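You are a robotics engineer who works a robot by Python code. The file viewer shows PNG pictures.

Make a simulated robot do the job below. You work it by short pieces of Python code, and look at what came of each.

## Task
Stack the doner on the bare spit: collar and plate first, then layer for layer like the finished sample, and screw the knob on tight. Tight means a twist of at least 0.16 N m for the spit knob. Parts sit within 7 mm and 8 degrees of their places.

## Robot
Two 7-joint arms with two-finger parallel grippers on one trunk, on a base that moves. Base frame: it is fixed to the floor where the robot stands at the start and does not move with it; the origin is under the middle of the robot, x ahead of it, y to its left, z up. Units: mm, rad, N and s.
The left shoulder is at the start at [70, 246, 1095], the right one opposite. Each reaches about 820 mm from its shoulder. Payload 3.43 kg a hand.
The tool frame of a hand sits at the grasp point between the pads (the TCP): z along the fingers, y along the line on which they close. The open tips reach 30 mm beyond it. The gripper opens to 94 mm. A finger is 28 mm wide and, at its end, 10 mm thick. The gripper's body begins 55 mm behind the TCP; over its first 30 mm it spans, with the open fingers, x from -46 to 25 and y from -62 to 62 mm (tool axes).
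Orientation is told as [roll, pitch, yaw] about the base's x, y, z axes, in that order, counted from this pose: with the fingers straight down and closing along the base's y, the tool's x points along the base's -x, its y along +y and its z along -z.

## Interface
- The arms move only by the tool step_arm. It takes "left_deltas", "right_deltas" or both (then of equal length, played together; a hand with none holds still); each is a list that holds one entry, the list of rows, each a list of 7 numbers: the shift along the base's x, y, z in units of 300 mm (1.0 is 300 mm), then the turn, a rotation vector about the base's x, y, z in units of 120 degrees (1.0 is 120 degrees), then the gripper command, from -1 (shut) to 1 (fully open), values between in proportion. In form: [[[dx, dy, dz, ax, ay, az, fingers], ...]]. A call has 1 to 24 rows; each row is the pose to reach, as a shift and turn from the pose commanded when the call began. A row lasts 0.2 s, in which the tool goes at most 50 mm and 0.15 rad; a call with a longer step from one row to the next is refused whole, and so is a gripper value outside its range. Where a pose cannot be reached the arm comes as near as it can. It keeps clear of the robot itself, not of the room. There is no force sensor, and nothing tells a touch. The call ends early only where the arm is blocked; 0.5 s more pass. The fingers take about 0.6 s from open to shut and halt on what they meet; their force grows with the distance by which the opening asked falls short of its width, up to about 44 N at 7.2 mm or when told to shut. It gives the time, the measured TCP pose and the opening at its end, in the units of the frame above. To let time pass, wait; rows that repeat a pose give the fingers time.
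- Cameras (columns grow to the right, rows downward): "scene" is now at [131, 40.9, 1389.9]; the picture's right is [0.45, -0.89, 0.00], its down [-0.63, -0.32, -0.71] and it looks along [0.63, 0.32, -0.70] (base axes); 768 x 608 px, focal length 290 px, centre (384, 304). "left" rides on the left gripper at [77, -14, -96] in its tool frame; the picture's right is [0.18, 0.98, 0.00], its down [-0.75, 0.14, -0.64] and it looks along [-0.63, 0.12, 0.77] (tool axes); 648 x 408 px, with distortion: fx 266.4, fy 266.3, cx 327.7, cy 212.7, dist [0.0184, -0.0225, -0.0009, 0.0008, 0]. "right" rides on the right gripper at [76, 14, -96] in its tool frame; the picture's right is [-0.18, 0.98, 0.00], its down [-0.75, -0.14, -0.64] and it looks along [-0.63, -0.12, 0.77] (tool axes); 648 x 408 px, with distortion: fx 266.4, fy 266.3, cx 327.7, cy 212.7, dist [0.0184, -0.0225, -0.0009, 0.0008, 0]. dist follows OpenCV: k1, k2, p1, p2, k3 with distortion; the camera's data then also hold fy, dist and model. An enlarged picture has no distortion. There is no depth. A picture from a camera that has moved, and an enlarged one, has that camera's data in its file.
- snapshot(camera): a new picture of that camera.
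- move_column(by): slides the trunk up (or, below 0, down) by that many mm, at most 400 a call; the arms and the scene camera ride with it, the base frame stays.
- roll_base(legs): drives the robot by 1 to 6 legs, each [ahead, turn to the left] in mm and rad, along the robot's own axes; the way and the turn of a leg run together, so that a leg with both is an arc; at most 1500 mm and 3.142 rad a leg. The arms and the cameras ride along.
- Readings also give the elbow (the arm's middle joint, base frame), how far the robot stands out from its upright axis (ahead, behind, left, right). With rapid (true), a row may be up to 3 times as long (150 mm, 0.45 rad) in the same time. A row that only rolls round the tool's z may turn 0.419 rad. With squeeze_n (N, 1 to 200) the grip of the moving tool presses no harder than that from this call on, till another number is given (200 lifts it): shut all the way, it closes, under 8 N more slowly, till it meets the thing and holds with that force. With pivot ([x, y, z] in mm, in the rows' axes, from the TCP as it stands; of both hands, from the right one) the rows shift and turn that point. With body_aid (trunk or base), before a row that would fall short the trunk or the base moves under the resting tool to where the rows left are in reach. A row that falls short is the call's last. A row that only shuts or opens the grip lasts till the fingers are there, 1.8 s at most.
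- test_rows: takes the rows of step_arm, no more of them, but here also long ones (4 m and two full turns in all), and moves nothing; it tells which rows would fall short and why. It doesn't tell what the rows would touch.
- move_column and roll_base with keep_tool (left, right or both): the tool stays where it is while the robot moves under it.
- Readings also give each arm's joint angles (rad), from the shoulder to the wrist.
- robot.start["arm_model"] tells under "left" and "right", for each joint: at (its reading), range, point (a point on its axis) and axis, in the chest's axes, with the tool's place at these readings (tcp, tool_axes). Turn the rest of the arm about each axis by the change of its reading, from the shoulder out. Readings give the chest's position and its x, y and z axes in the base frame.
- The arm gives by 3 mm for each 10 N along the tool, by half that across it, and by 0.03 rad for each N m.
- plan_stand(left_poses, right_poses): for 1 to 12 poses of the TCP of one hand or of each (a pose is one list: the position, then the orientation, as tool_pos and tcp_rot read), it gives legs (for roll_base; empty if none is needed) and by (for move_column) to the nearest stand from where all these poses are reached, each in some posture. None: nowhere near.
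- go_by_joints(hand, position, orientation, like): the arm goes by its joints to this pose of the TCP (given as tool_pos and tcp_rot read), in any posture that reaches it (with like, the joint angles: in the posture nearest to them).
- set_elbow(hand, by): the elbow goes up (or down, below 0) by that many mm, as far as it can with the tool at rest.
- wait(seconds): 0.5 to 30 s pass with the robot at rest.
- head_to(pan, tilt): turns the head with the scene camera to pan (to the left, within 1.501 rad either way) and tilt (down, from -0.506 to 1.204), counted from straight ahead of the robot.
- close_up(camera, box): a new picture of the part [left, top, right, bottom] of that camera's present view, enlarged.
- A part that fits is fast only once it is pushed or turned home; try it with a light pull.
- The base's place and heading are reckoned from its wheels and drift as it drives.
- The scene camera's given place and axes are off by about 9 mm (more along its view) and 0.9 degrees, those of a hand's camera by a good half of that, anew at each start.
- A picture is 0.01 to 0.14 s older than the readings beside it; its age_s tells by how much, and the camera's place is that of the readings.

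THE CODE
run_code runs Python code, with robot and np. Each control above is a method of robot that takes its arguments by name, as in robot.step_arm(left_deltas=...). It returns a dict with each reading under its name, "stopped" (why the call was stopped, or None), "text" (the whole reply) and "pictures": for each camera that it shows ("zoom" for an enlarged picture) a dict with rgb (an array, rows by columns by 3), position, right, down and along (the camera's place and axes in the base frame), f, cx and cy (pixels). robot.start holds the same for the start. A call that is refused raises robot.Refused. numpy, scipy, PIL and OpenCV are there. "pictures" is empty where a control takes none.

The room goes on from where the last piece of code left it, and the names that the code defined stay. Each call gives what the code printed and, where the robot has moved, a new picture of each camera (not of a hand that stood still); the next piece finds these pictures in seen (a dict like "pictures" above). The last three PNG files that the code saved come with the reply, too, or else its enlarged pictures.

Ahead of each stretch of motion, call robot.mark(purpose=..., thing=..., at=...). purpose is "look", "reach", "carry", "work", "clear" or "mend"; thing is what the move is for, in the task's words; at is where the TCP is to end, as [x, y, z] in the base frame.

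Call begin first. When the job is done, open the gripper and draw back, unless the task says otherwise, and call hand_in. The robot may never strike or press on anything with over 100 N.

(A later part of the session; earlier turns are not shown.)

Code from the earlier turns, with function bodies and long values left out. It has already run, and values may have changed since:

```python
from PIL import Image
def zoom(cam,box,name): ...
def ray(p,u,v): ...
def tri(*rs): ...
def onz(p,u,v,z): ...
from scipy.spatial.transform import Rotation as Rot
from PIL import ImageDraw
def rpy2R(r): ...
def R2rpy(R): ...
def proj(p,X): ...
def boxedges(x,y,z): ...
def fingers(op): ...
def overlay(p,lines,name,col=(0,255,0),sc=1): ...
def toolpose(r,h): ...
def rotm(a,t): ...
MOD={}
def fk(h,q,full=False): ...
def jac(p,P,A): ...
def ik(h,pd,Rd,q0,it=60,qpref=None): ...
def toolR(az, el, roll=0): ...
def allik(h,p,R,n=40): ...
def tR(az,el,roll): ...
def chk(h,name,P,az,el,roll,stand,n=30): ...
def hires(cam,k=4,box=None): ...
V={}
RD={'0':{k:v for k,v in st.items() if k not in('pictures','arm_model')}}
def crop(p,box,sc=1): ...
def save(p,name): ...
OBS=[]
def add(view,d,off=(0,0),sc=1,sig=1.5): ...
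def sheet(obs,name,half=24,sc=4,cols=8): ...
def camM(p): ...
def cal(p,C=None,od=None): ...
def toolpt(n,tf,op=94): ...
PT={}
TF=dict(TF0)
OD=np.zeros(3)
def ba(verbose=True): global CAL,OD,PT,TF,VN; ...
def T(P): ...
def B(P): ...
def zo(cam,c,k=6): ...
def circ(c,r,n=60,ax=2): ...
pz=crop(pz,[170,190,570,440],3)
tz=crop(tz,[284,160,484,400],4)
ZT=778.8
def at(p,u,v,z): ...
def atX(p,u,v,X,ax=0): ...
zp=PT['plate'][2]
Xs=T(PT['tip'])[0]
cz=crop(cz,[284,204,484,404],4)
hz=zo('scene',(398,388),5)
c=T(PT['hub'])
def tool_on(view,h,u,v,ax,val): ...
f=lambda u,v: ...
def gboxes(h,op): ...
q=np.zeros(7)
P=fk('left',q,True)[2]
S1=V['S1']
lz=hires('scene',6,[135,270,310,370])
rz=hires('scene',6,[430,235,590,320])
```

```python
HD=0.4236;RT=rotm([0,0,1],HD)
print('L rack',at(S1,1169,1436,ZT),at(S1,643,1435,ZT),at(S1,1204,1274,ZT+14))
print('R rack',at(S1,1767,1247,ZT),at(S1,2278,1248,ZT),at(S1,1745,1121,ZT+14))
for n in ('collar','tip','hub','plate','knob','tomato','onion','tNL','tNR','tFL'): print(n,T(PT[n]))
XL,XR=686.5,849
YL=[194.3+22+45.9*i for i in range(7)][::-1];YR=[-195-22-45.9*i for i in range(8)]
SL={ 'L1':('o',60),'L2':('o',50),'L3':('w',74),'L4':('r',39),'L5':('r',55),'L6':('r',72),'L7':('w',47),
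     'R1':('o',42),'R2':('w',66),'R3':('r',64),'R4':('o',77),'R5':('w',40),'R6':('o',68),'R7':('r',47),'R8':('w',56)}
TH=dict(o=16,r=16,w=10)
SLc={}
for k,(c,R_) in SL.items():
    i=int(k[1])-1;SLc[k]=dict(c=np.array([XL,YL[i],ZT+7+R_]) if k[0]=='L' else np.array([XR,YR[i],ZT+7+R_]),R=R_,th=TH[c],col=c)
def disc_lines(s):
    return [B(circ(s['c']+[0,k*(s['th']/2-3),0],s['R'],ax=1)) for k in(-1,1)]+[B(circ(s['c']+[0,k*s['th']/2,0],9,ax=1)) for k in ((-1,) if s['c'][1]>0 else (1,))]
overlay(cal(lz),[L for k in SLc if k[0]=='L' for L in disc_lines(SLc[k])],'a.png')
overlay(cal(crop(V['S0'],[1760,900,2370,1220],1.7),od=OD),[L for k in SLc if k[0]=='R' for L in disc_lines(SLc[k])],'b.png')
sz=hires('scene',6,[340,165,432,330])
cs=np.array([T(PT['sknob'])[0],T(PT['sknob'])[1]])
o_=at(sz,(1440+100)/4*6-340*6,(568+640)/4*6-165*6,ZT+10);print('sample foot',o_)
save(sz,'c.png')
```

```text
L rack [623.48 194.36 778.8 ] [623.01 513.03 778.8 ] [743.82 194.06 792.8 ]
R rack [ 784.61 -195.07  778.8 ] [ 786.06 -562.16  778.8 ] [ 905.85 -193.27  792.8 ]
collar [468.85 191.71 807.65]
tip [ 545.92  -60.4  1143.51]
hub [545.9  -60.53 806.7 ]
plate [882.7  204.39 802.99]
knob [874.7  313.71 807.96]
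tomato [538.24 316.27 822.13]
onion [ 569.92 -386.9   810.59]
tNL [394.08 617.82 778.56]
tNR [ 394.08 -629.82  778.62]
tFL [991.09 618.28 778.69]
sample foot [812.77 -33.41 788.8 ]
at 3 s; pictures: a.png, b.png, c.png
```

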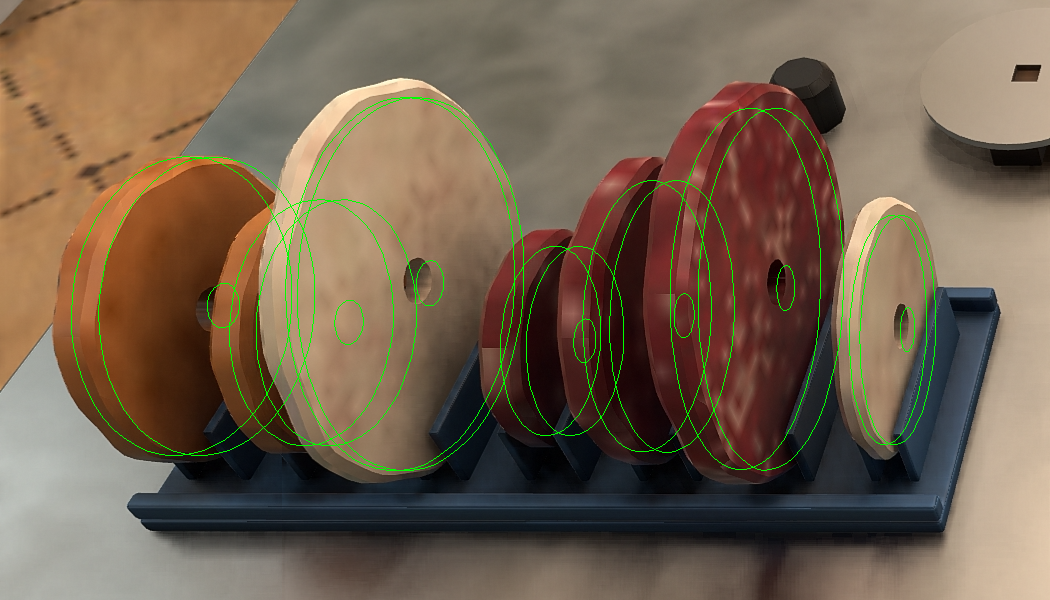

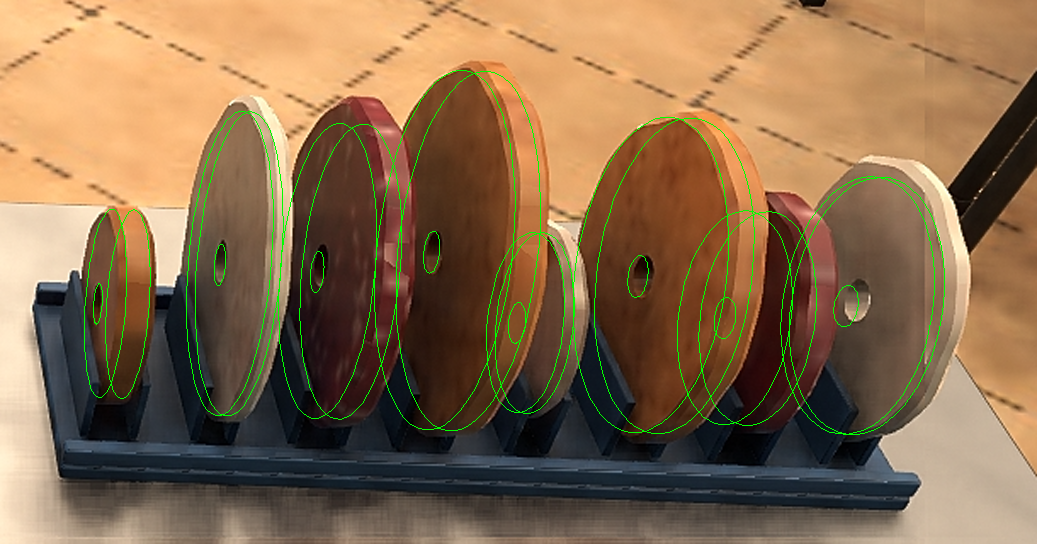

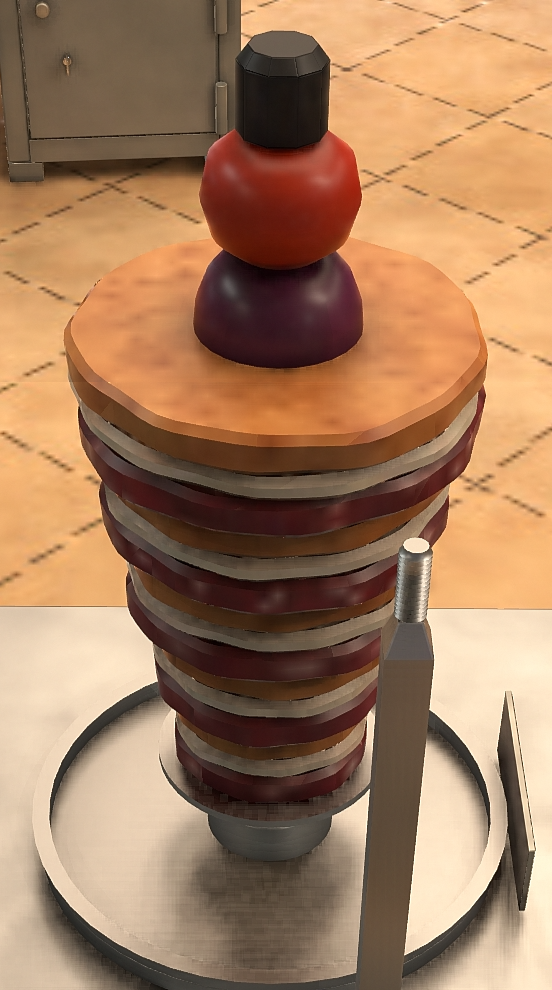

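```python
RG={1:43,2:52,3:61,4:70,5:79}
ORDER=['L4','R5','R1','R7','L7','L2','L5','R8','L1','R3','R2','R6','L6','L3','R4']
TH=dict(o=16,r=17,w=11)
for i,k in enumerate(ORDER):
    R_=RG[i//3+1];s=SLc[k];s['R']=R_;s['th']=TH[s['col']];s['c'][2]=ZT+6+R_
    s['c'][:2]+= (-2,1.5) if k[0]=='L' else (-1,-1.5)
LAST=dict(RD['1'])
def upd(r):
    LAST.update({k:v for k,v in r.items() if k not in('pictures','text')});return r
def cur(h):
    p,R=toolpose(LAST,h);return T(p),RT.T@R
def azel(R):
    z=R[:,2];el=np.degrees(np.arcsin(-z[2]));az=np.degrees(np.arctan2(z[1],z[0]))
    M=toolR(az,el,0).T@R;return np.array([az,el,np.degrees(np.arctan2(M[1,0],M[0,0]))])
from scipy.ndimage import gaussian_filter1d
def plan(start,wps,v=42,w=0.135,blend=1.0,ease=2.0):
    # wps: (pos,R,grip[,speed mm/row]); returns one pose a row, corners rounded
    P=[start[0]];Q=[start[1]];G=[start[2]];dt=0.05
    for wp in wps:
        p,R,g=wp[:3];vv=wp[3] if len(wp)>3 else v
        p0,R0_,g0=P[-1],Q[-1],G[-1];rv=Rot.from_matrix(R@R0_.T).as_rotvec()
        n=max(int(np.ceil(max(np.linalg.norm(p-p0)/vv,np.linalg.norm(rv)/w,abs(g-g0)/40)/dt)),1)
        for i in range(1,n+1):
            s=i/n;P.append(p0+(p-p0)*s);Q.append(Rot.from_rotvec(rv*s).as_matrix()@R0_);G.append(g0+(g-g0)*s)
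    pad=int(2*blend/dt*0.6)
    X=np.c_[np.array(P),np.array(Q).reshape(-1,9),G]
    X=np.r_[np.repeat(X[:1],pad,0),X,np.repeat(X[-1:],pad,0)]
    if pad: X=gaussian_filter1d(X,0.6*blend/dt,axis=0,mode='nearest',truncate=2.0)
    n=int(np.ceil((len(X)-1)*dt));out=[]
    for i in range(1,n+1):
        x=X[int(round(i*(len(X)-1)/n))];U,_,W=np.linalg.svd(x[3:12].reshape(3,3));out.append((x[:3],U@W,x[12]))
    return out
GR={'left':94.,'right':94.}
def rows_of(start,path):
    rows=[];prev=np.zeros(3)
    for p,R,g in path:
        rv=Rot.from_matrix(RT@R@start[1].T@RT.T).as_rotvec();n=np.linalg.norm(rv)
        if n>1e-6:
            alt=rv*(1-2*np.pi/n)
            if np.linalg.norm(alt-prev)<np.linalg.norm(rv-prev): rv=alt
        prev=rv
        rows.append([float(x) for x in np.r_[B(p-start[0])/300,rv/np.radians(120),np.clip(g/47-1,-1,1)]])
    return rows
def chest(): return np.array(LAST['chest position']),np.array(LAST['chest axes']).T
def sim(h,path,q=None):
    q=np.array(LAST[h+'_joint angles']) if q is None else q;cp,cR=chest();out=[]
    for p,R,g in path:
        q,e,er=ik(h,cR.T@(B(p)-cp),cR.T@RT@R,q,it=20)
        _,_,P,A=fk(h,q,True)
        out.append(dict(q=q,e=e,er=er,sh=T(cR@P[1]+cp),el=T(cR@P[3]+cp),wr=T(cR@P[5]+cp),a6=T(cR@A[5])))
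    return out
def boxpts(b,step=9):
    g=[np.linspace(a[0],a[1],max(2,int((a[1]-a[0])/step)+2)) for a in b]
    P=np.array(np.meshgrid(*g)).reshape(3,-1).T
    m=np.zeros(len(P),bool)
    for i in range(3): m|=(P[:,i]==g[i][0])|(P[:,i]==g[i][-1])
    return P[m]
def gpts(h,op):
    Bx=gboxes(h,op);P=[boxpts(b) for b in Bx[:8]+Bx[9:]]
    P+=[circ([0,0,z],43,30) for z in(-106,-118,-130,-142)]
    return np.vstack(P)
def d_cyl(P,c,r,z0,z1,ax=2):
    ij=[k for k in range(3) if k!=ax];a=np.linalg.norm(P[:,ij]-np.array(c)[ij],axis=1)-r;b=np.maximum(z0-P[:,ax],P[:,ax]-z1)
    return np.where((a>0)&(b>0),np.hypot(a,b),np.maximum(a,b))
def d_box(P,lo,hi):
    d=np.maximum(np.array(lo)-P,P-np.array(hi));return np.linalg.norm(np.maximum(d,0),axis=1)+np.minimum(d.max(1),0)
SP=np.array([545.9,-60.45,0]);SA=np.array([813,-33,0.])
ENV={'table':lambda P:d_box(P,[394,-630,ZT-30],[991,618,ZT]),
 'spit':lambda P:d_cyl(P,SP,8.5,ZT,1144),'tray':lambda P:d_cyl(P,SP,112,ZT,ZT+19),'hub':lambda P:d_cyl(P,SP,27,ZT,807),
 'stray':lambda P:d_cyl(P,SA,112,ZT,ZT+19),'sample':lambda P:np.min([d_cyl(P,SA,max(RG[i+1],52)+2,835+43*i,882+43*i) for i in range(5)]+[d_cyl(P,SA,30,ZT,1165)],0),
 'card':lambda P:d_box(P,[765,-162,ZT],[865,-148,ZT+60]),
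 'lrack':lambda P:d_box(P,[622,194,ZT],[750,514,ZT+14]),'rrack':lambda P:d_box(P,[784,-563,ZT],[912,-195,ZT+14]),
 'tomato':lambda P:d_cyl(P,T(PT['tomato']),28,ZT,823),'onion':lambda P:d_cyl(P,T(PT['onion']),30,ZT,811),
 'knob':lambda P:d_cyl(P,T(PT['knob']),16,ZT,809),'collar':lambda P:d_cyl(P,T(PT['collar']),17,ZT,808),
 'plate':lambda P:d_cyl(P,T(PT['plate']),52,799,803),'block':lambda P:d_box(P,T(PT['plate'])-[42,12,24],T(PT['plate'])+[42,12,-4])}
for k in SLc:
    ENV[k]=(lambda s:lambda P:d_cyl(P,s['c'],s['R']+1,s['c'][1]-s['th']/2,s['c'][1]+s['th']/2,ax=1))(SLc[k])
    ENV['div'+k]=(lambda s:lambda P:d_box(P,[s['c'][0]-48,s['c'][1]-s['th']/2-4,ZT],[s['c'][0]+48,s['c'][1]+s['th']/2+4,ZT+10+0.42*s['R']]))(dict(c=SLc[k]['c'].copy(),th=SLc[k]['th'],R=SLc[k]['R']))
def check(h,path,ss=None,skip=(),lim=25,held=None,op=None):
    ss=sim(h,path) if ss is None else ss;best={}
    for i,((p,R,g),s) in enumerate(zip(path,ss)):
        G=gpts(h,g if op is None else op)@R.T+p
        a6=s['a6']*np.sign(s['a6']@R[:,2])
        arm=np.r_[np.linspace(s['wr'],s['el'],10),np.linspace(s['el'],s['sh'],8),[s['wr']+42*a6]];rad=np.r_[np.linspace(52,62,10),[62]*8,38]
        for n,f in ENV.items():
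            if n in skip: continue
            c=[('hand',f(G).min()),('arm',(f(arm)-rad).min())]
            if held is not None: c.append(('held',f(held@R.T+p).min()))
            for part,d in c:
                if d<best.get((n,part),(lim,0))[0]: best[(n,part)]=(d,i)
    rg=MOD[h]['rg'];qs=np.array([s['q'] for s in ss])
    print(' rows',len(path),'ikerr %.1f'%max(s['e']+300*s['er'] for s in ss),'limit margin',np.minimum(qs-rg[:,0],rg[:,1]-qs).min(0),'min|q6| %.2f'%np.abs(qs[:,5]).min(),'q',qs[-1],'elbow',ss[-1]['el'].round())
    print(' near:',', '.join('%s/%s %.0f@%d'%(k[0],k[1],v[0],v[1]) for k,v in sorted(best.items(),key=lambda x:x[1][0])))
    return ss
def st_(h): return (*cur(h),GR[h])
def test(h,path):
    s=cur(h);idx=np.unique(np.linspace(0,len(path)-1,min(24,len(path))).round().astype(int))
    rows=rows_of(s,path)
    print(' test:',robot.test_rows(**{h+'_deltas':[[rows[i] for i in idx]]})['text'])
def run(sq=None,show=True,**paths):
    n=max(len(p) for p in paths.values());starts={h:cur(h) for h in paths}
    k=int(np.ceil(n/24));cuts=np.linspace(0,n,k+1).round().astype(int)
    for a,b in zip(cuts[:-1],cuts[1:]):
        kw={}
        for h,p in paths.items():
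            p=list(p)+[p[-1]]*(n-len(p));kw[h+'_deltas']=[rows_of(starts[h],p[a:b])];starts[h]=p[b-1];GR[h]=p[b-1][2]
        if sq is not None: kw['squeeze_n']=sq
        r=upd(robot.step_arm(**kw))
        if r['stopped']: print('STOPPED',r['stopped'],r['text']);break
    if show:
        for h,p in paths.items():
            c=cur(h);print(h,'at',c[0],azel(c[1]),'err',c[0]-p[-1][0],np.degrees(Rot.from_matrix(c[1]@p[-1][1].T).as_rotvec()),'open',LAST[h+'_opening'],'q',LAST[h+'_joint angles'],'elbow',T(LAST[h+'_elbow']).round(),'chest',LAST['chest position'],'t',LAST['time_s'])
    return r
def mark(purpose,thing,p): robot.mark(purpose=purpose,thing=thing,at=[float(x) for x in B(p).round(1)])
Rc=toolR(-60,33,0);cc=T(PT['collar'])*[1,1,0]+[0,0,ZT+22]
g_col=cc-Rc[:,2]*19
pre=g_col-Rc[:,2]*45+[0,0,15]
path=plan(st_('left'),[(pre,Rc,64)])
ss=check('left',path);test('left',path)
p2=plan((pre,Rc,64),[(g_col,Rc,64,20)]);s2=check('left',p2,sim('left',p2,ss[-1]['q']))
top=SP+[0,0,1144+22+15]-Rc[:,2]*19
p3=plan((g_col,Rc,34),[(g_col+[0,0,60],Rc,34),(top-Rc[:,2]*[60,60,0],Rc,34),(top,Rc,34),(top*[1,1,0]+[0,0,g_col[2]+28],Rc,34)]);s3=check('left',p3,sim('left',p3,s2[-1]['q']),skip=('collar',))
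```

```text
rows 19 ikerr 0.1 limit margin [0.01 0.21 1.66 0.16 1.03 1.2  2.51] min|q6| 1.21 q [ 2.47  0.36 -0.46  2.35  1.83 -1.21  0.38] elbow [ 331.  343. 1287.]
 near: 
 test: every row is in reach
 rows 6 ikerr 0.0 limit margin [0.5  0.76 2.11 0.17 0.9  1.65 2.62] min|q6| 1.13 q [ 2.3   0.39 -0.28  2.27  1.96 -1.13  0.26] elbow [ 361.  347. 1250.]
 near: table/hand 4@5, collar/hand 15@4
 rows 23 ikerr 31.0 limit margin [0.   0.5  1.76 0.02 0.91 1.74 0.06] min|q6| 0.06 q [ 2.08  0.25  0.56  2.05 -0.72  0.55  2.48] elbow [ 405.  284. 1212.]
 near: hub/hand 4@22, spit/hand 9@14, table/hand 10@0, tray/hand 13@22
at 3 s; pictures: scene
```

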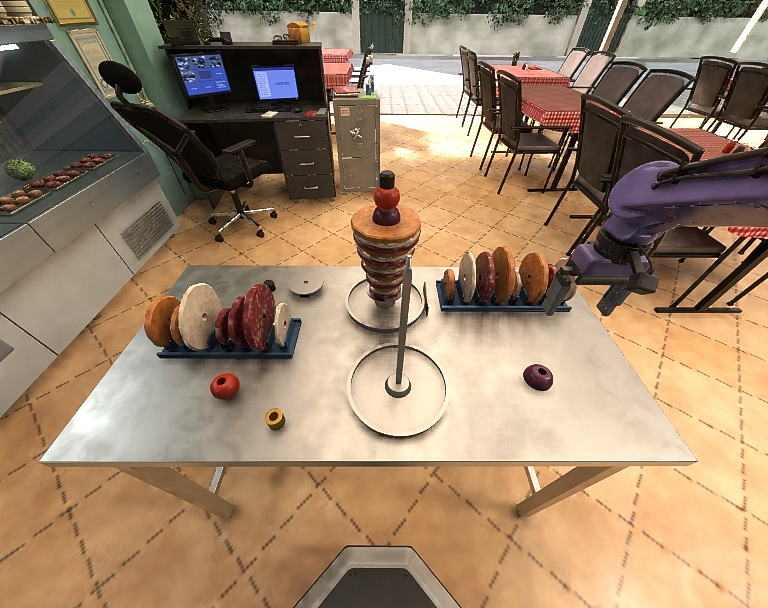

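```python
mark("reach","collar",g_col)
r=run(left=path)
```

```text
left at [442.49 238.61 852.4 ] [-59.93  32.88   0.22] err [0.48 0.41 1.74] [-0.01 -0.22 -0.05] open 65.1 q [2.464, 0.34, -0.469, 2.349, 1.847, -1.236, 0.391] elbow [ 334.  339. 1289.] chest [71.4, 15.7, 1095.3] t 7.6
at 8 s; pictures: scene, left
```

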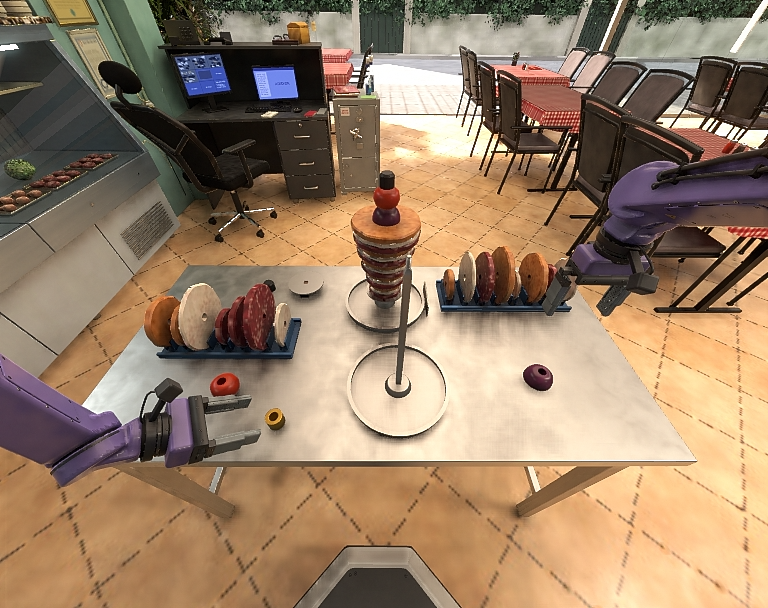

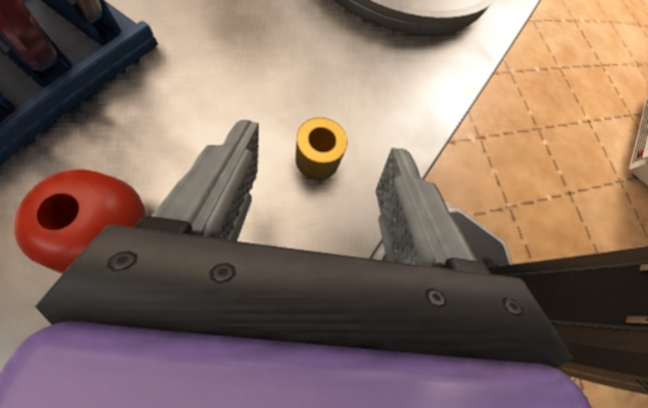

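```python
def newrd(n): RD[n]=dict(LAST)
def view(name,cam,k,box,rd):
    V[name]=hires(cam,k,box);V[name]['rd']=rd;return V[name]
def pred(vn,names):
    p=cal(V[vn]);out={}
    for n in names:
        if n.startswith(('T_','TL_','TR_')):
            h=V[vn]['cam'] if n[1]=='_' else ('left' if n[1]=='L' else 'right')
            rd=RD[V[vn]['rd']];tp,Rm=toolpose(rd,h);X=tp+Rm@toolpt(n.split('_')[1],TF,rd[h+'_opening'])
        else: X=PT[n]
        out[n]=proj(p,X)[0]
    return out
def showpred(vn,names,name,half=30,sc=4,cols=6):
    d=pred(vn,names);print({k:v.round(1) for k,v in d.items()});sheet([[vn,k,v[0],v[1]] for k,v in d.items()],name,half,sc,cols);return d
newrd('2')
view('L2','left',3,[0,90,432,260],'2');view('S2','scene',6,[160,360,288,461],'2')
save(V['L2'],'a.png');save(crop(V['S2'],[0,0,768,606],1.5),'b.png')
print(pred('L2',['collar','tomato','T_tipmp','T_tippp']),{k:v*1.5 for k,v in pred('S2',['collar','TL_s1','TL_s2','TL_s3','TL_s4','TL_tipmp','TL_tipmm','TL_tippp']).items()})
```

```text
{'collar': array([959.69, 159.23]), 'tomato': array([155.46, 376.68]), 'T_tipmp': array([762.2 , 105.86]), 'T_tippp': array([1167.96,  180.94])} {'collar': array([1022.62,  504.52]), 'TL_s1': array([330.15, 341.14]), 'TL_s2': array([341.05, 419.23]), 'TL_s3': array([369.57, 623.63]), 'TL_s4': array([382.3 , 714.86]), 'TL_tipmp': array([830.58, 337.59]), 'TL_tipmm': array([793.75, 418.08]), 'TL_tippp': array([907.94, 612.45])}
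at 8 s; pictures: a.png, b.png
```

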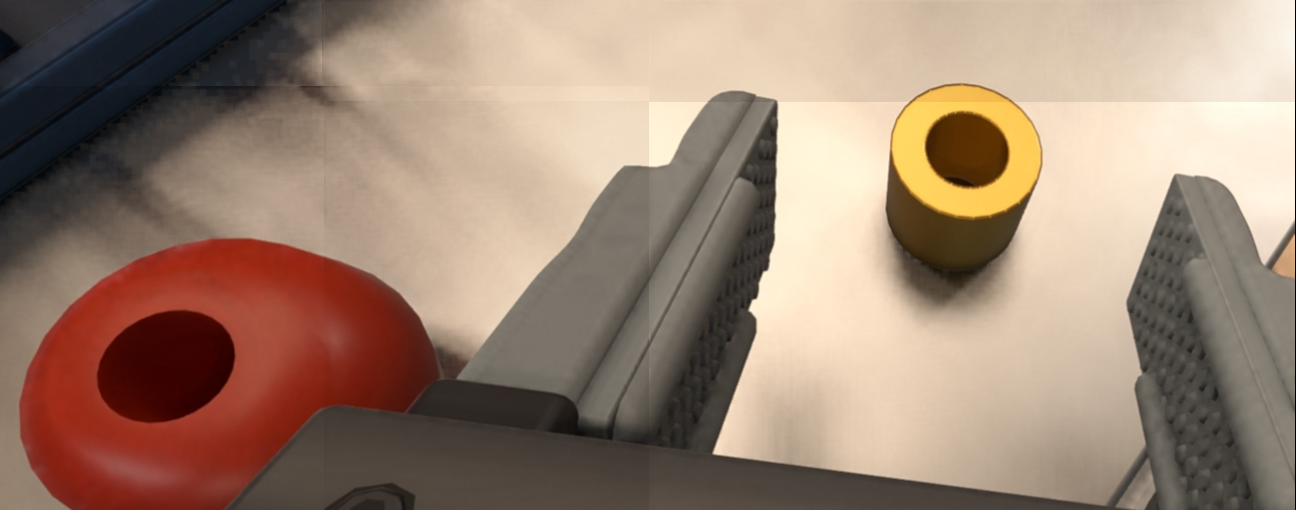

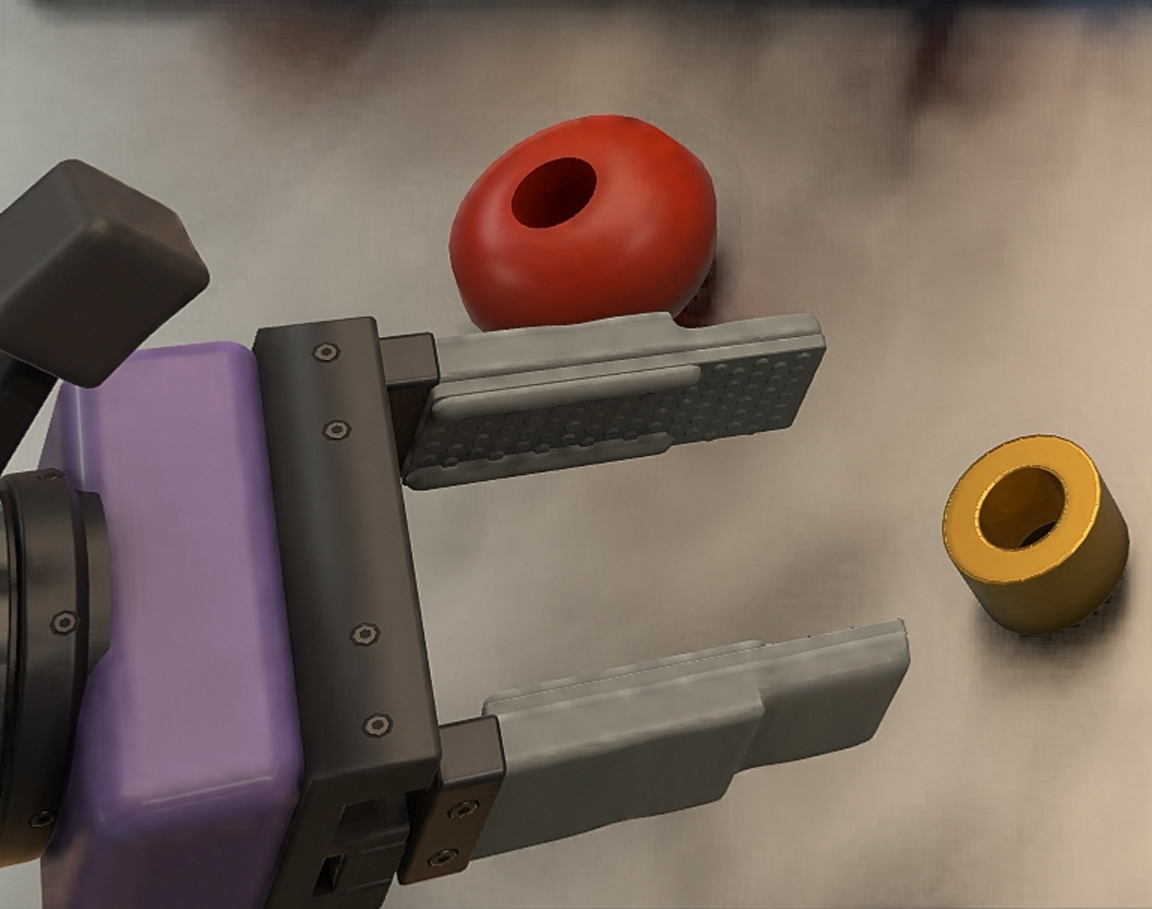

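```python
np.set_printoptions(precision=3)
for k,p in V.items():
    rd=RD[p['rd']]
    if p['cam']=='scene':
        cp=np.array(rd['chest position']);cR=np.array(rd['chest axes']).T
        print(k,p['position'],cR.T@(p['position']-cp),cR.T@p['along'],p['along'],p['right'])
    else:
        tp,Rm=toolpose(rd,p['cam']);print(k,Rm.T@(p['position']-tp),Rm.T@p['along'],Rm.T@p['right'])
for k,rd in RD.items():
    for h in('left','right'):
        cp=np.array(rd['chest position']);cR=np.array(rd['chest axes']).T
        p,R=fk(h,np.array(rd[h+'_joint angles']));print(k,h,cR@p+cp-np.array(rd[h+'_tool_pos']))
r=robot.snapshot(camera='left');print(r['text'],r['pictures']['left']['position'])
print(LAST['right_tool_pos'],RD['1']['right_tool_pos'])
r=robot.snapshot(camera='right');print(r['pictures']['right']['position'],V['R1']['position'])
np.set_printoptions(precision=2)
```

```text
S0 [ 131.    40.9 1389.9] [131.47   40.7   296.013] [ 0.634  0.321 -0.704] [ 0.633  0.321 -0.704] [ 0.452 -0.892  0.   ]
L0 [ 76.  -16.5 -98.3] [-0.631  0.118  0.767] [ 0.183  0.983 -0.001]
R0 [ 75.897  14.1   -97.424] [-0.632 -0.119  0.766] [-0.185  0.983  0.001]
S1 [ 200.    71.7 1389.9] [140.232  -0.606 294.913] [ 0.71   0.002 -0.704] [ 0.649  0.288 -0.704] [ 0.405 -0.914  0.   ]
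L1 [ 76.202 -13.699 -97.976] [-0.629  0.119  0.768] [ 0.185  0.983 -0.   ]
R1 [ 76.744  13.912 -97.186] [-0.63  -0.12   0.767] [-0.185  0.983  0.002]
L2 [ 76.321 -14.752 -96.449] [-0.631  0.119  0.767] [ 0.184  0.983 -0.002]
S2 [ 200.    71.8 1390.2] [140.266  -0.502 294.918] [ 0.71   0.001 -0.704] [ 0.649  0.287 -0.704] [ 0.405 -0.914  0.   ]
0 left [ 0.693 -1.512 -0.288]
0 right [-0.363  0.515 -1.172]
1 left [0.37  0.815 0.505]
1 right [-0.314 -0.496 -0.241]
2 left [0.004 0.057 0.262]
2 right [-0.072 -0.482  0.059]
taken [281.6 434.2 968.9]
[701.8, -108.5, 1014.5] [701.8, -108.6, 1014.5]
[ 626.  -126.9 1111.7] [ 626.  -126.9 1111.7]
at 8 s; pictures: none, as the robot has not moved
```

```python
add('L2',dict(collar=(966.7,150.5),tomato=(166,366)),sig=2)
add('S2',dict(collar=(1021,508),tomato=(554,192),TL_s1=(326,352),TL_s2=(337,430),TL_s3=(365,635),TL_s4=(377.5,725),TL_tipmp=(826,346,2),TL_tipmm=(790,428,2),TL_tippp=(905,619,2.5)),sc=1.5,sig=1.2)
add('S1',dict(collar=((1021/1.5/6+160)*4,(508/1.5/6+360)*4)),sig=1)
MNT={'left':(np.array([76.5,-14,-96.5]),camM(dict(right=[0.184,0.983,-0.001],down=np.cross([-0.6305,0.119,0.767],[0.184,0.983,-0.001]),along=[-0.6305,0.119,0.767]))),
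     'right':(np.array([76.5,14,-96.5]),camM(dict(right=[-0.184,0.983,0.001],down=np.cross([-0.6305,-0.119,0.767],[-0.184,0.983,0.001]),along=[-0.6305,-0.119,0.767])))}
def tool_from_cam(p,h):
    t,M=MNT[h];Rm=camM(p)@M.T;return np.array(p['position'])-Rm@t,Rm
toolpose_r=toolpose
def toolpose_c(rd,h): return rd['ctool_'+h] if 'ctool_'+h in rd else toolpose_r(rd,h)
for k,p in V.items():
    if p['cam']!='scene': RD[p['rd']]['ctool_'+p['cam']]=tool_from_cam(p,p['cam'])
print('A: readings');sd=ba()
print({n:T(PT[n]) for n in('collar','tip','tomato','tNL','plate')})
toolpose=toolpose_c
print('B: camera');sd=ba()
print({n:T(PT[n]) for n in('collar','tip','tomato','tNL','plate')},{n:sd[n] for n in('collar','tip','tomato','tNL','plate')})
print({k:(np.degrees(v[:3]),v[3:]) for k,v in VN.items()})
```

```text
A: readings
cost 30.998714355270437
scene [-0.44  0.42 -0.53] [ 3.86  1.86 10.98] +- [0.1  0.07 0.04] [0.83 1.07 0.88]
left [-0.3  -0.23 -0.55] [5.09 5.35 5.34] +- [0.11 0.08 0.07] [0.47 0.61 0.78]
right [0.1  0.21 0.04] [ 4.94  2.36 11.09] +- [0.14 0.11 0.1 ] [0.4  0.63 0.78]
od [-0.73  0.42 -0.  ] {'sx': np.float64(24.9), 'sz': np.float64(-66.1), 'sy1': np.float64(39.5), 'sy2': np.float64(21.7), 'tx': np.float64(13.6), 'ty': np.float64(48.3), 'tz': np.float64(28.4)}
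  res ['L0', 'T_tipmm'] [0.05 3.63]
  res ['R0', 'T_tippm'] [-0.87 -4.19]
{'collar': array([468.6 , 191.56, 809.95]), 'tip': array([ 545.59,  -60.05, 1144.81]), 'tomato': array([538.09, 315.68, 823.87]), 'tNL': array([394.82, 617.09, 779.77]), 'plate': array([882.57, 203.83, 804.23])}
B: camera
cost 26.691339621787233
scene [-0.45  0.36 -0.48] [ 5.57  1.86 12.21] +- [0.1  0.07 0.04] [0.83 1.04 0.84]
left [-0.26 -0.05 -0.49] [2.84 5.54 5.93] +- [0.11 0.08 0.07] [0.41 0.6  0.74]
right [0.15 0.16 0.06] [ 5.24  2.77 12.29] +- [0.14 0.11 0.1 ] [0.4  0.61 0.75]
od [-0.79  1.89 -0.  ] {'sx': np.float64(24.5), 'sz': np.float64(-64.5), 'sy1': np.float64(39.5), 'sy2': np.float64(21.6), 'tx': np.float64(13.6), 'ty': np.float64(48.1), 'tz': np.float64(29.7)}
  res ['L0', 'T_tipmm'] [-1.23  3.29]
  res ['R0', 'T_tippm'] [-0.86 -3.76]
{'collar': array([469.64, 191.05, 808.81]), 'tip': array([ 546.21,  -60.82, 1144.13]), 'tomato': array([539.22, 315.35, 823.04]), 'tNL': array([395.48, 616.73, 779.42]), 'plate': array([883.12, 203.13, 803.97])} {'collar': array([0.53, 0.4 , 0.89]), 'tip': array([1.3 , 0.56, 1.19]), 'tomato': array([0.69, 0.85, 1.28]), 'tNL': array([0.88, 1.36, 1.79]), 'plate': array([2.37, 1.79, 2.52])}
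{'L0': (array([ 0.01, -0.  , -0.01]), array([-0.16,  0.27, -0.03])), 'L1': (array([-0.02, -0.  ,  0.  ]), array([-0.02,  0.11,  0.12])), 'L2': (array([0.01, 0.01, 0.01]), array([ 0.22, -0.34, -0.06])), 'R0': (array([ 0.01,  0.  , -0.  ]), array([ 0.02, -0.03,  0.01])), 'R1': (array([-0.,  0.,  0.]), array([0.03, 0.06, 0.04])), 'S0': (array([-0.03,  0.02, -0.01]), array([ 0.17,  0.39, -0.22])), 'S1': (array([ 0.01, -0.02, -0.  ]), array([-0.13, -0.15,  0.07])), 'S2': (array([0.02, 0.  , 0.01]), array([-0.02, -0.2 ,  0.16]))}
at 8 s; pictures: none, as the robot has not moved
```

```python
ZT=779.8
def cur(h):
    p=robot.snapshot(camera=h)['pictures'][h];tp,Rm=tool_from_cam(p,h);LAST['ctool_'+h]=(tp,Rm);return T(tp),RT.T@Rm
print(cur('left')[0],T(LAST['left_tool_pos']))
SP[:2]=T(PT['tip'])[:2]
cc=T(PT['collar'])*[1,1,0]+[0,0,ZT+23]
g_col=cc-Rc[:,2]*19
p2=plan(st_('left'),[(g_col,Rc,64,22)]);s2=check('left',p2)
for az in (-75,-90,-100):
    Rt=toolR(az,33,0);top=SP+[0,0,1144+23+14]-Rt[:,2]*19
    p3=plan((g_col,Rc,34),[(g_col+[0,0,50],Rc,34),(top-Rt[:,2]*[70,70,0]+[0,0,5],Rt,34),(top,Rt,34,30)]);s3=check('left',p3,sim('left',p3,s2[-1]['q']),skip=('collar',),held=circ([0,0,19],20))
    p4=plan((top,Rt,34),[(top*[1,1,0]+[0,0,g_col[2]+28],Rt,34,30)]);s4=check('left',p4,sim('left',p4,s3[-1]['q']),skip=('collar',))
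```

```text
[443.03 239.04 852.21] [442.49 238.61 852.4 ]
 rows 5 ikerr 0.0 limit margin [0.51 0.74 2.11 0.17 0.88 1.63 2.62] min|q6| 1.15 q [ 2.3   0.37 -0.29  2.28  1.98 -1.15  0.27] elbow [ 363.  341. 1252.]
 near: table/hand 5@4, collar/hand 15@2
 rows 15 ikerr 64.4 limit margin [0.01 0.48 1.86 0.09 0.89 1.72 0.75] min|q6| 0.62 q [ 2.81  0.42  0.7   1.84  0.49 -0.69  2.25] elbow [ 254.  330. 1346.]
 near: table/hand 11@0, table/held 12@0, spit/held 20@14, spit/hand 21@14
 rows 15 ikerr 0.0 limit margin [0.16 0.82 1.66 0.47 2.37 2.18 0.76] min|q6| 0.01 q [ 1.77  0.59  0.9   1.93  0.11 -0.01  1.43] elbow [ 397.  370. 1128.]
 near: hub/hand 6@14, spit/hand 9@2, tray/hand 14@14
 rows 15 ikerr 14.2 limit margin [0.02 0.45 1.99 0.13 0.89 1.62 1.01] min|q6| 0.86 q [ 2.78  0.28  0.58  1.67  0.89 -1.09  1.98] elbow [ 268.  294. 1351.]
 near: table/hand 11@0, table/held 12@0, spit/held 20@14, spit/hand 21@14
 rows 15 ikerr 0.0 limit margin [0.19 0.68 1.94 0.64 1.97 1.78 1.03] min|q6| 0.51 q [ 1.97  0.35  0.62  1.76  0.88 -0.51  0.98] elbow [ 410.  310. 1181.]
 near: hub/hand 6@14, spit/hand 9@2, tray/hand 14@14
 rows 16 ikerr 0.1 limit margin [0.05 0.35 2.24 0.14 0.89 1.23 1.14] min|q6| 1.13 q [ 2.82 -0.05  0.27  1.53  1.46 -1.57  1.86] elbow [ 261.  207. 1360.]
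 near: table/hand 10@0, table/held 11@0, spit/held 20@15, spit/hand 21@15
 rows 15 ikerr 0.0 limit margin [0.15 0.21 2.29 0.77 1.22 1.3  1.16] min|q6| 1.19 q [ 2.14 -0.2   0.16  1.62  1.64 -1.19  0.93] elbow [ 397.  168. 1223.]
 near: hub/hand 6@14, spit/hand 9@2, tray/hand 14@14
at 8 s; pictures: none, as the robot has not moved
```

```python
Rt=toolR(-97,33,0);top=SP+[0,0,1144+23+14]-Rt[:,2]*19
p3=plan((g_col,Rc,34),[(g_col+[0,0,50],Rc,34),(top-Rt[:,2]*[70,70,0]+[0,0,5],Rt,34),(top,Rt,34,30)]);s3=check('left',p3,sim('left',p3,s2[-1]['q']),skip=('collar',),held=circ([0,0,19],20))
for s in s3: print(s['q'],s['el'].round(),round(s['e'],1))
p4=plan((top,Rt,34),[(top*[1,1,0]+[0,0,g_col[2]+28],Rt,34,30)]);s4=check('left',p4,sim('left',p4,s3[-1]['q']),skip=('collar',))
test('left',p2+p3+p4)
```

```text
rows 16 ikerr 0.1 limit margin [0.02 0.34 2.24 0.14 0.89 1.28 1.16] min|q6| 1.13 q [ 2.86 -0.06  0.26  1.58  1.47 -1.52  1.85] elbow [ 252.  205. 1364.]
 near: table/hand 10@0, table/held 11@0, spit/held 20@15, spit/hand 21@15
[ 2.32  0.36 -0.29  2.29  1.97 -1.15  0.28] [ 360.  339. 1256.] 0.0
[ 2.42  0.33 -0.32  2.33  1.94 -1.14  0.34] [ 345.  331. 1280.] 0.0
[ 2.54  0.27 -0.33  2.37  1.88 -1.13  0.46] [ 323.  314. 1308.] 0.0
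[ 2.65  0.2  -0.29  2.37  1.8  -1.13  0.6 ] [ 302.  294. 1331.] 0.0
[ 2.75  0.14 -0.24  2.35  1.72 -1.14  0.76] [ 280.  277. 1348.] 0.0
[ 2.83  0.1  -0.19  2.31  1.65 -1.17  0.92] [ 261.  263. 1360.] 0.0
[ 2.89  0.07 -0.13  2.25  1.59 -1.21  1.08] [ 245.  253. 1367.] 0.0
[ 2.92  0.05 -0.08  2.17  1.54 -1.27  1.23] [ 235.  246. 1371.] 0.0
[ 2.94  0.04 -0.02  2.07  1.5  -1.33  1.37] [ 229.  242. 1373.] 0.0
[ 2.95  0.04  0.03  1.96  1.47 -1.4   1.51] [ 229.  239. 1373.] 0.0
[ 2.93  0.04  0.09  1.83  1.44 -1.48  1.64] [ 234.  238. 1372.] 0.0
[ 2.89  0.03  0.15  1.69  1.43 -1.56  1.77] [ 243.  235. 1369.] 0.0
[ 2.87  0.01  0.2   1.6   1.43 -1.58  1.84] [ 250.  228. 1366.] 0.0
[ 2.86 -0.02  0.24  1.58  1.45 -1.55  1.85] [ 252.  216. 1365.] 0.0
[ 2.86 -0.05  0.26  1.58  1.47 -1.52  1.85] [ 252.  207. 1364.] 0.0
[ 2.86 -0.06  0.26  1.58  1.47 -1.52  1.85] [ 252.  205. 1364.] 0.0
 rows 15 ikerr 0.0 limit margin [0.11 0.21 2.3  0.73 1.17 1.35 1.17] min|q6| 1.15 q [ 2.16 -0.2   0.16  1.66  1.69 -1.15  0.89] elbow [ 395.  168. 1228.]
 near: hub/hand 6@14, spit/hand 9@2, tray/hand 14@14
 test: every row is in reach
at 8 s; pictures: scene
```

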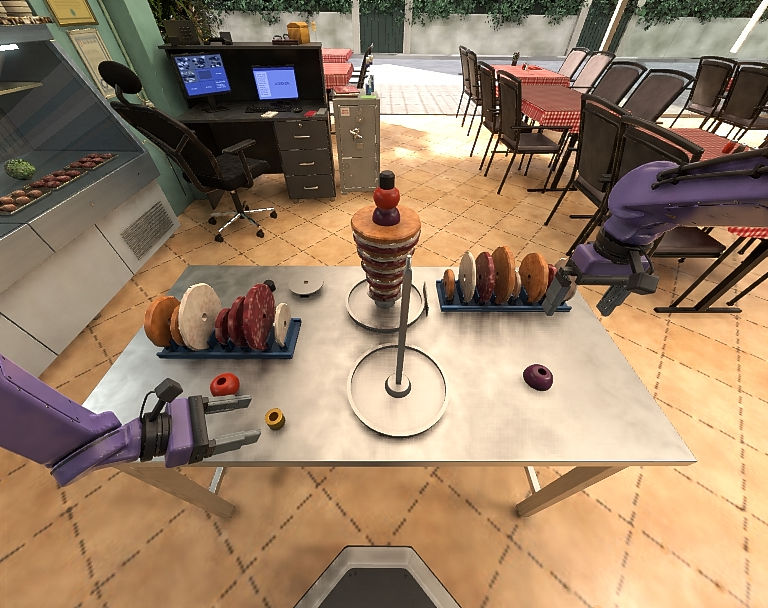

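```python
mark("reach","collar",g_col)
p2=plan(st_('left'),[(g_col,Rc,52,22)])
r=run(sq=25,left=p2+[(g_col,Rc,0)])
```

```text
left at [461.96 203.53 812.61] [-59.75  32.97  -0.04] err [ 0.29 -1.32 -0.54] [-0.04  0.01  0.27] open 33.2 q [2.295, 0.368, -0.284, 2.274, 1.984, -1.15, 0.269] elbow [ 364.  342. 1254.] chest [70.6, 14.5, 1094.1] t 10.1
at 10 s; pictures: scene, left
```

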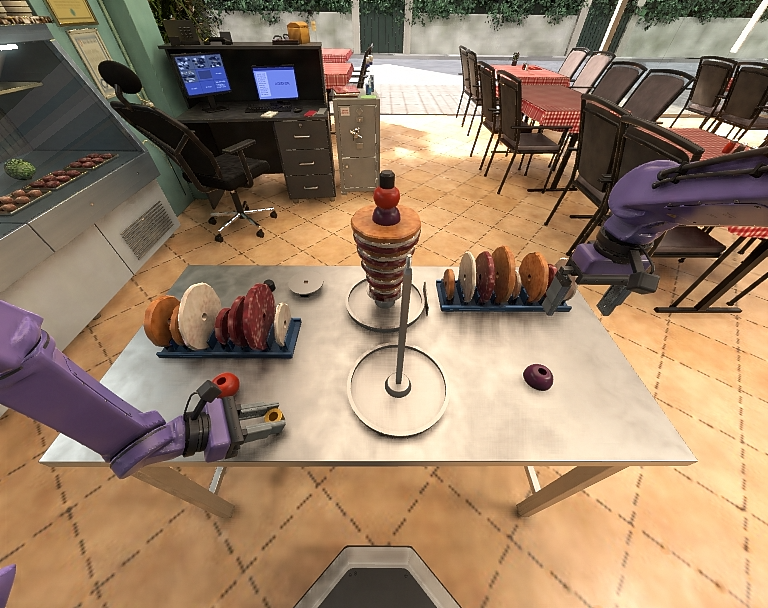

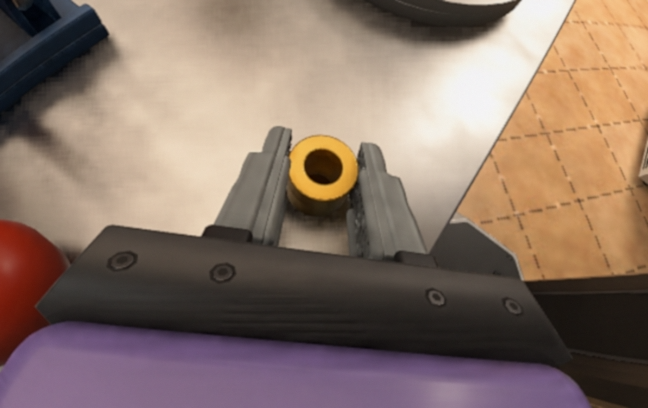

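```python
def zat(cam,X,k=6,half=110,sc=3):
    # enlarged picture about the table-axes point X
    p0=robot.snapshot(camera=cam)['pictures'][cam];p0['cam']=cam
    p=zo(cam,proj(cal(p0),B(X))[0],k);u,v=proj(cal(p),B(X))[0]
    hw,hh=(half,half) if np.isscalar(half) else half
    return crop(p,[u-hw,v-hh,u+hw,v+hh],sc)
def ov(p,lines,col=(0,255,0)):
    im=Image.fromarray(p['rgb']);d=ImageDraw.Draw(im);q=cal(p)
    for L in lines: d.line([tuple(x) for x in proj(q,B(L))],fill=col,width=1)
    return im
def side(ims,name):
    W=sum(i.width for i in ims);H=max(i.height for i in ims);o=Image.new('RGB',(W,H));x=0
    for i in ims: o.paste(i,(x,0));x+=i.width
    o.save(name)
c=T(PT['collar']);Ls=[circ(c,17),circ(c,9.5)]
a=zat('left',c,3,150,2);b=zat('scene',c,6,75,4)
side([ov(a,Ls),ov(b,Ls)],'a.png')
p_,R_=cur('left');col_t=R_.T@(c-p_);col_R=R_.T;print(col_t)
```

```text
[ 4.78 -0.34 14.36]
at 10 s; pictures: a.png
```

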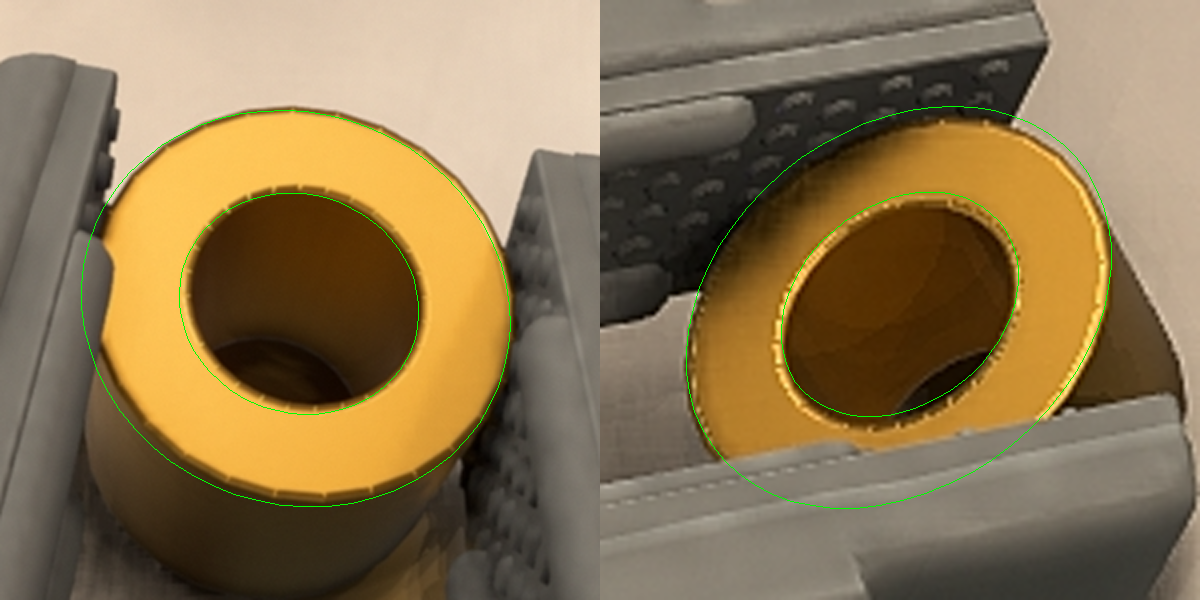

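```python
col_t=np.array([4.4,0,14.8])
Rt=toolR(-97,33,0);top=SP+[0,0,1144+12+28.5]-Rt@col_t
s=st_('left')
p3=plan(s,[(s[0]+[0,0,50],Rc,0),(top-Rt[:,2]*[70,70,0]+[0,0,5],Rt,0),(top,Rt,0,30)]);check('left',p3,skip=('collar',),held=circ([0,0,19],20),op=34)
mark("carry","collar",SP+[0,0,807+28.5]-Rt@col_t)
r=run(left=p3)
p_,R_=cur('left');c=p_+R_@col_t;tip=T(PT['tip'])
Ls=[circ(c,17),circ(c,9.3),circ(c-[0,0,28.5],17),circ(c-[0,0,28.5],9.3),circ(tip,3.1)]+[L+SP for L in boxedges((-6,6),(-6,6),(900,1114.5))]
a=zat('left',tip+[0,0,10],3,(150,200),2);b=zat('scene',tip+[0,0,10],6,(150,200),2)
side([ov(a,Ls),ov(b,Ls)],'a.png')
```

```text
rows 15 ikerr 0.1 limit margin [0.02 0.34 2.24 0.14 0.88 1.28 1.16] min|q6| 1.13 q [ 2.85 -0.06  0.26  1.57  1.47 -1.52  1.84] elbow [ 252.  204. 1362.]
 near: table/hand 10@0, table/held 11@0, spit/held 18@14, spit/hand 19@14
left at [ 549.14  -46.86 1188.44] [-97.39  32.99  -0.27] err [ 1.13 -0.74 -0.43] [ 0.02  0.23 -0.24] open 33.1 q [2.85, -0.065, 0.262, 1.578, 1.477, -1.524, 1.838] elbow [ 252.  203. 1363.] chest [71.4, 14.8, 1094.9] t 13.7
at 14 s; pictures: scene, left, a.png
```

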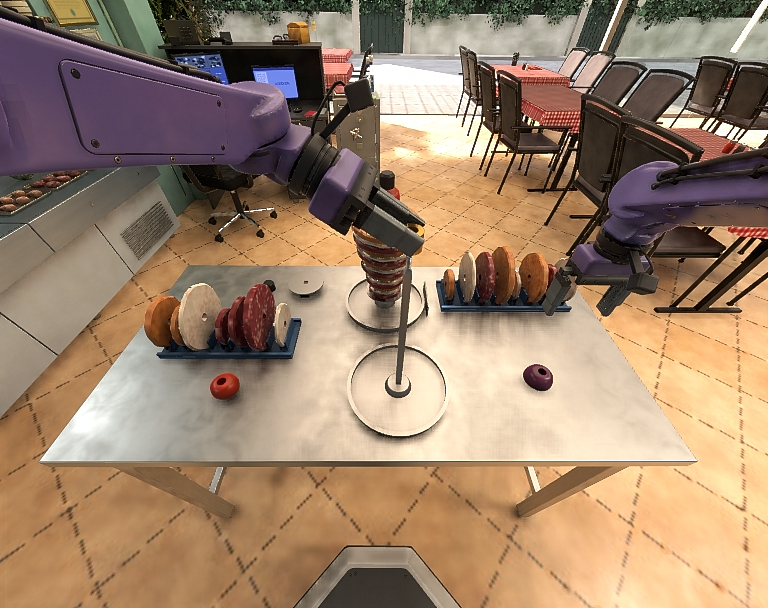

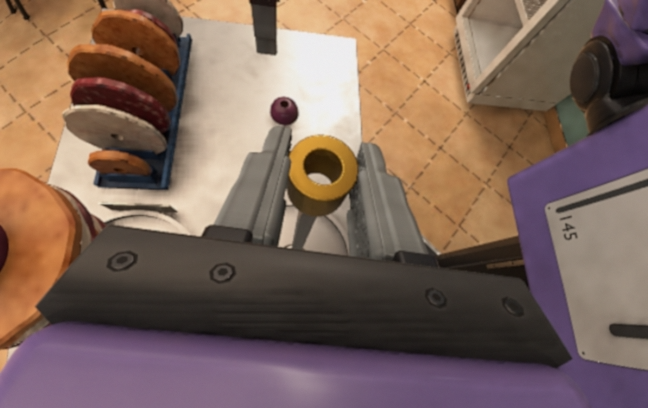

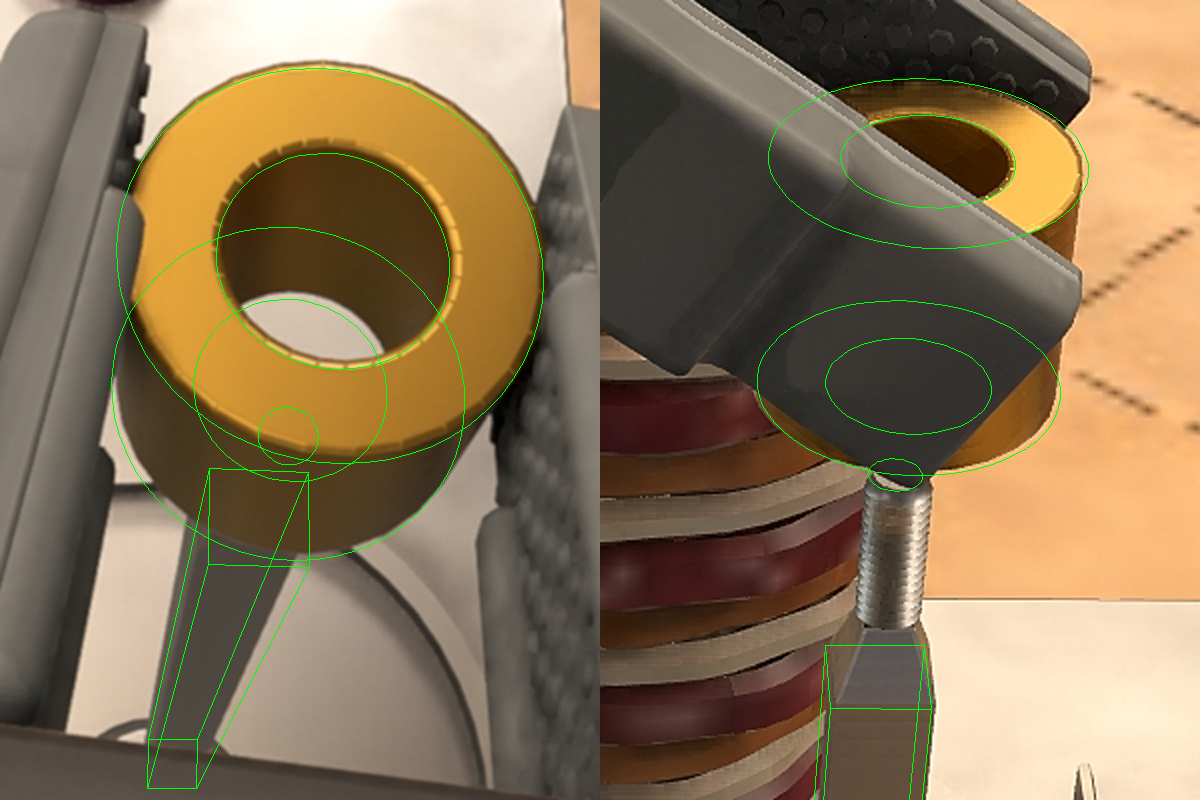

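```python
cur('left');newrd('3')
view('L3','left',4,[40,10,420,265],'3');view('S3','scene',6,[305,150,433,300],'3')
save(V['L3'],'a.png');save(crop(V['S3'],[0,0,768,900],1.3),'b.png')
print(pred('L3',['onion','tNR']),{k:v*1.3 for k,v in pred('S3',['tip','TL_s1','TL_s2','TL_s3','TL_s4','TL_tipmp','TL_tipmm','TL_tippp']).items()})
```

```text
{'onion': array([980.61, 376.06]), 'tNR': array([1265.37,  117.64])} {'tip': array([810.81, 828.2 ]), 'TL_s1': array([526.08, 133.9 ]), 'TL_s2': array([508.79, 176.83]), 'TL_s3': array([461.14, 295.14]), 'TL_s4': array([438.75, 350.73]), 'TL_tipmp': array([941.26, 579.21]), 'TL_tipmm': array([842.62, 689.57]), 'TL_tippp': array([936.77, 692.65])}
at 14 s; pictures: a.png, b.png
```

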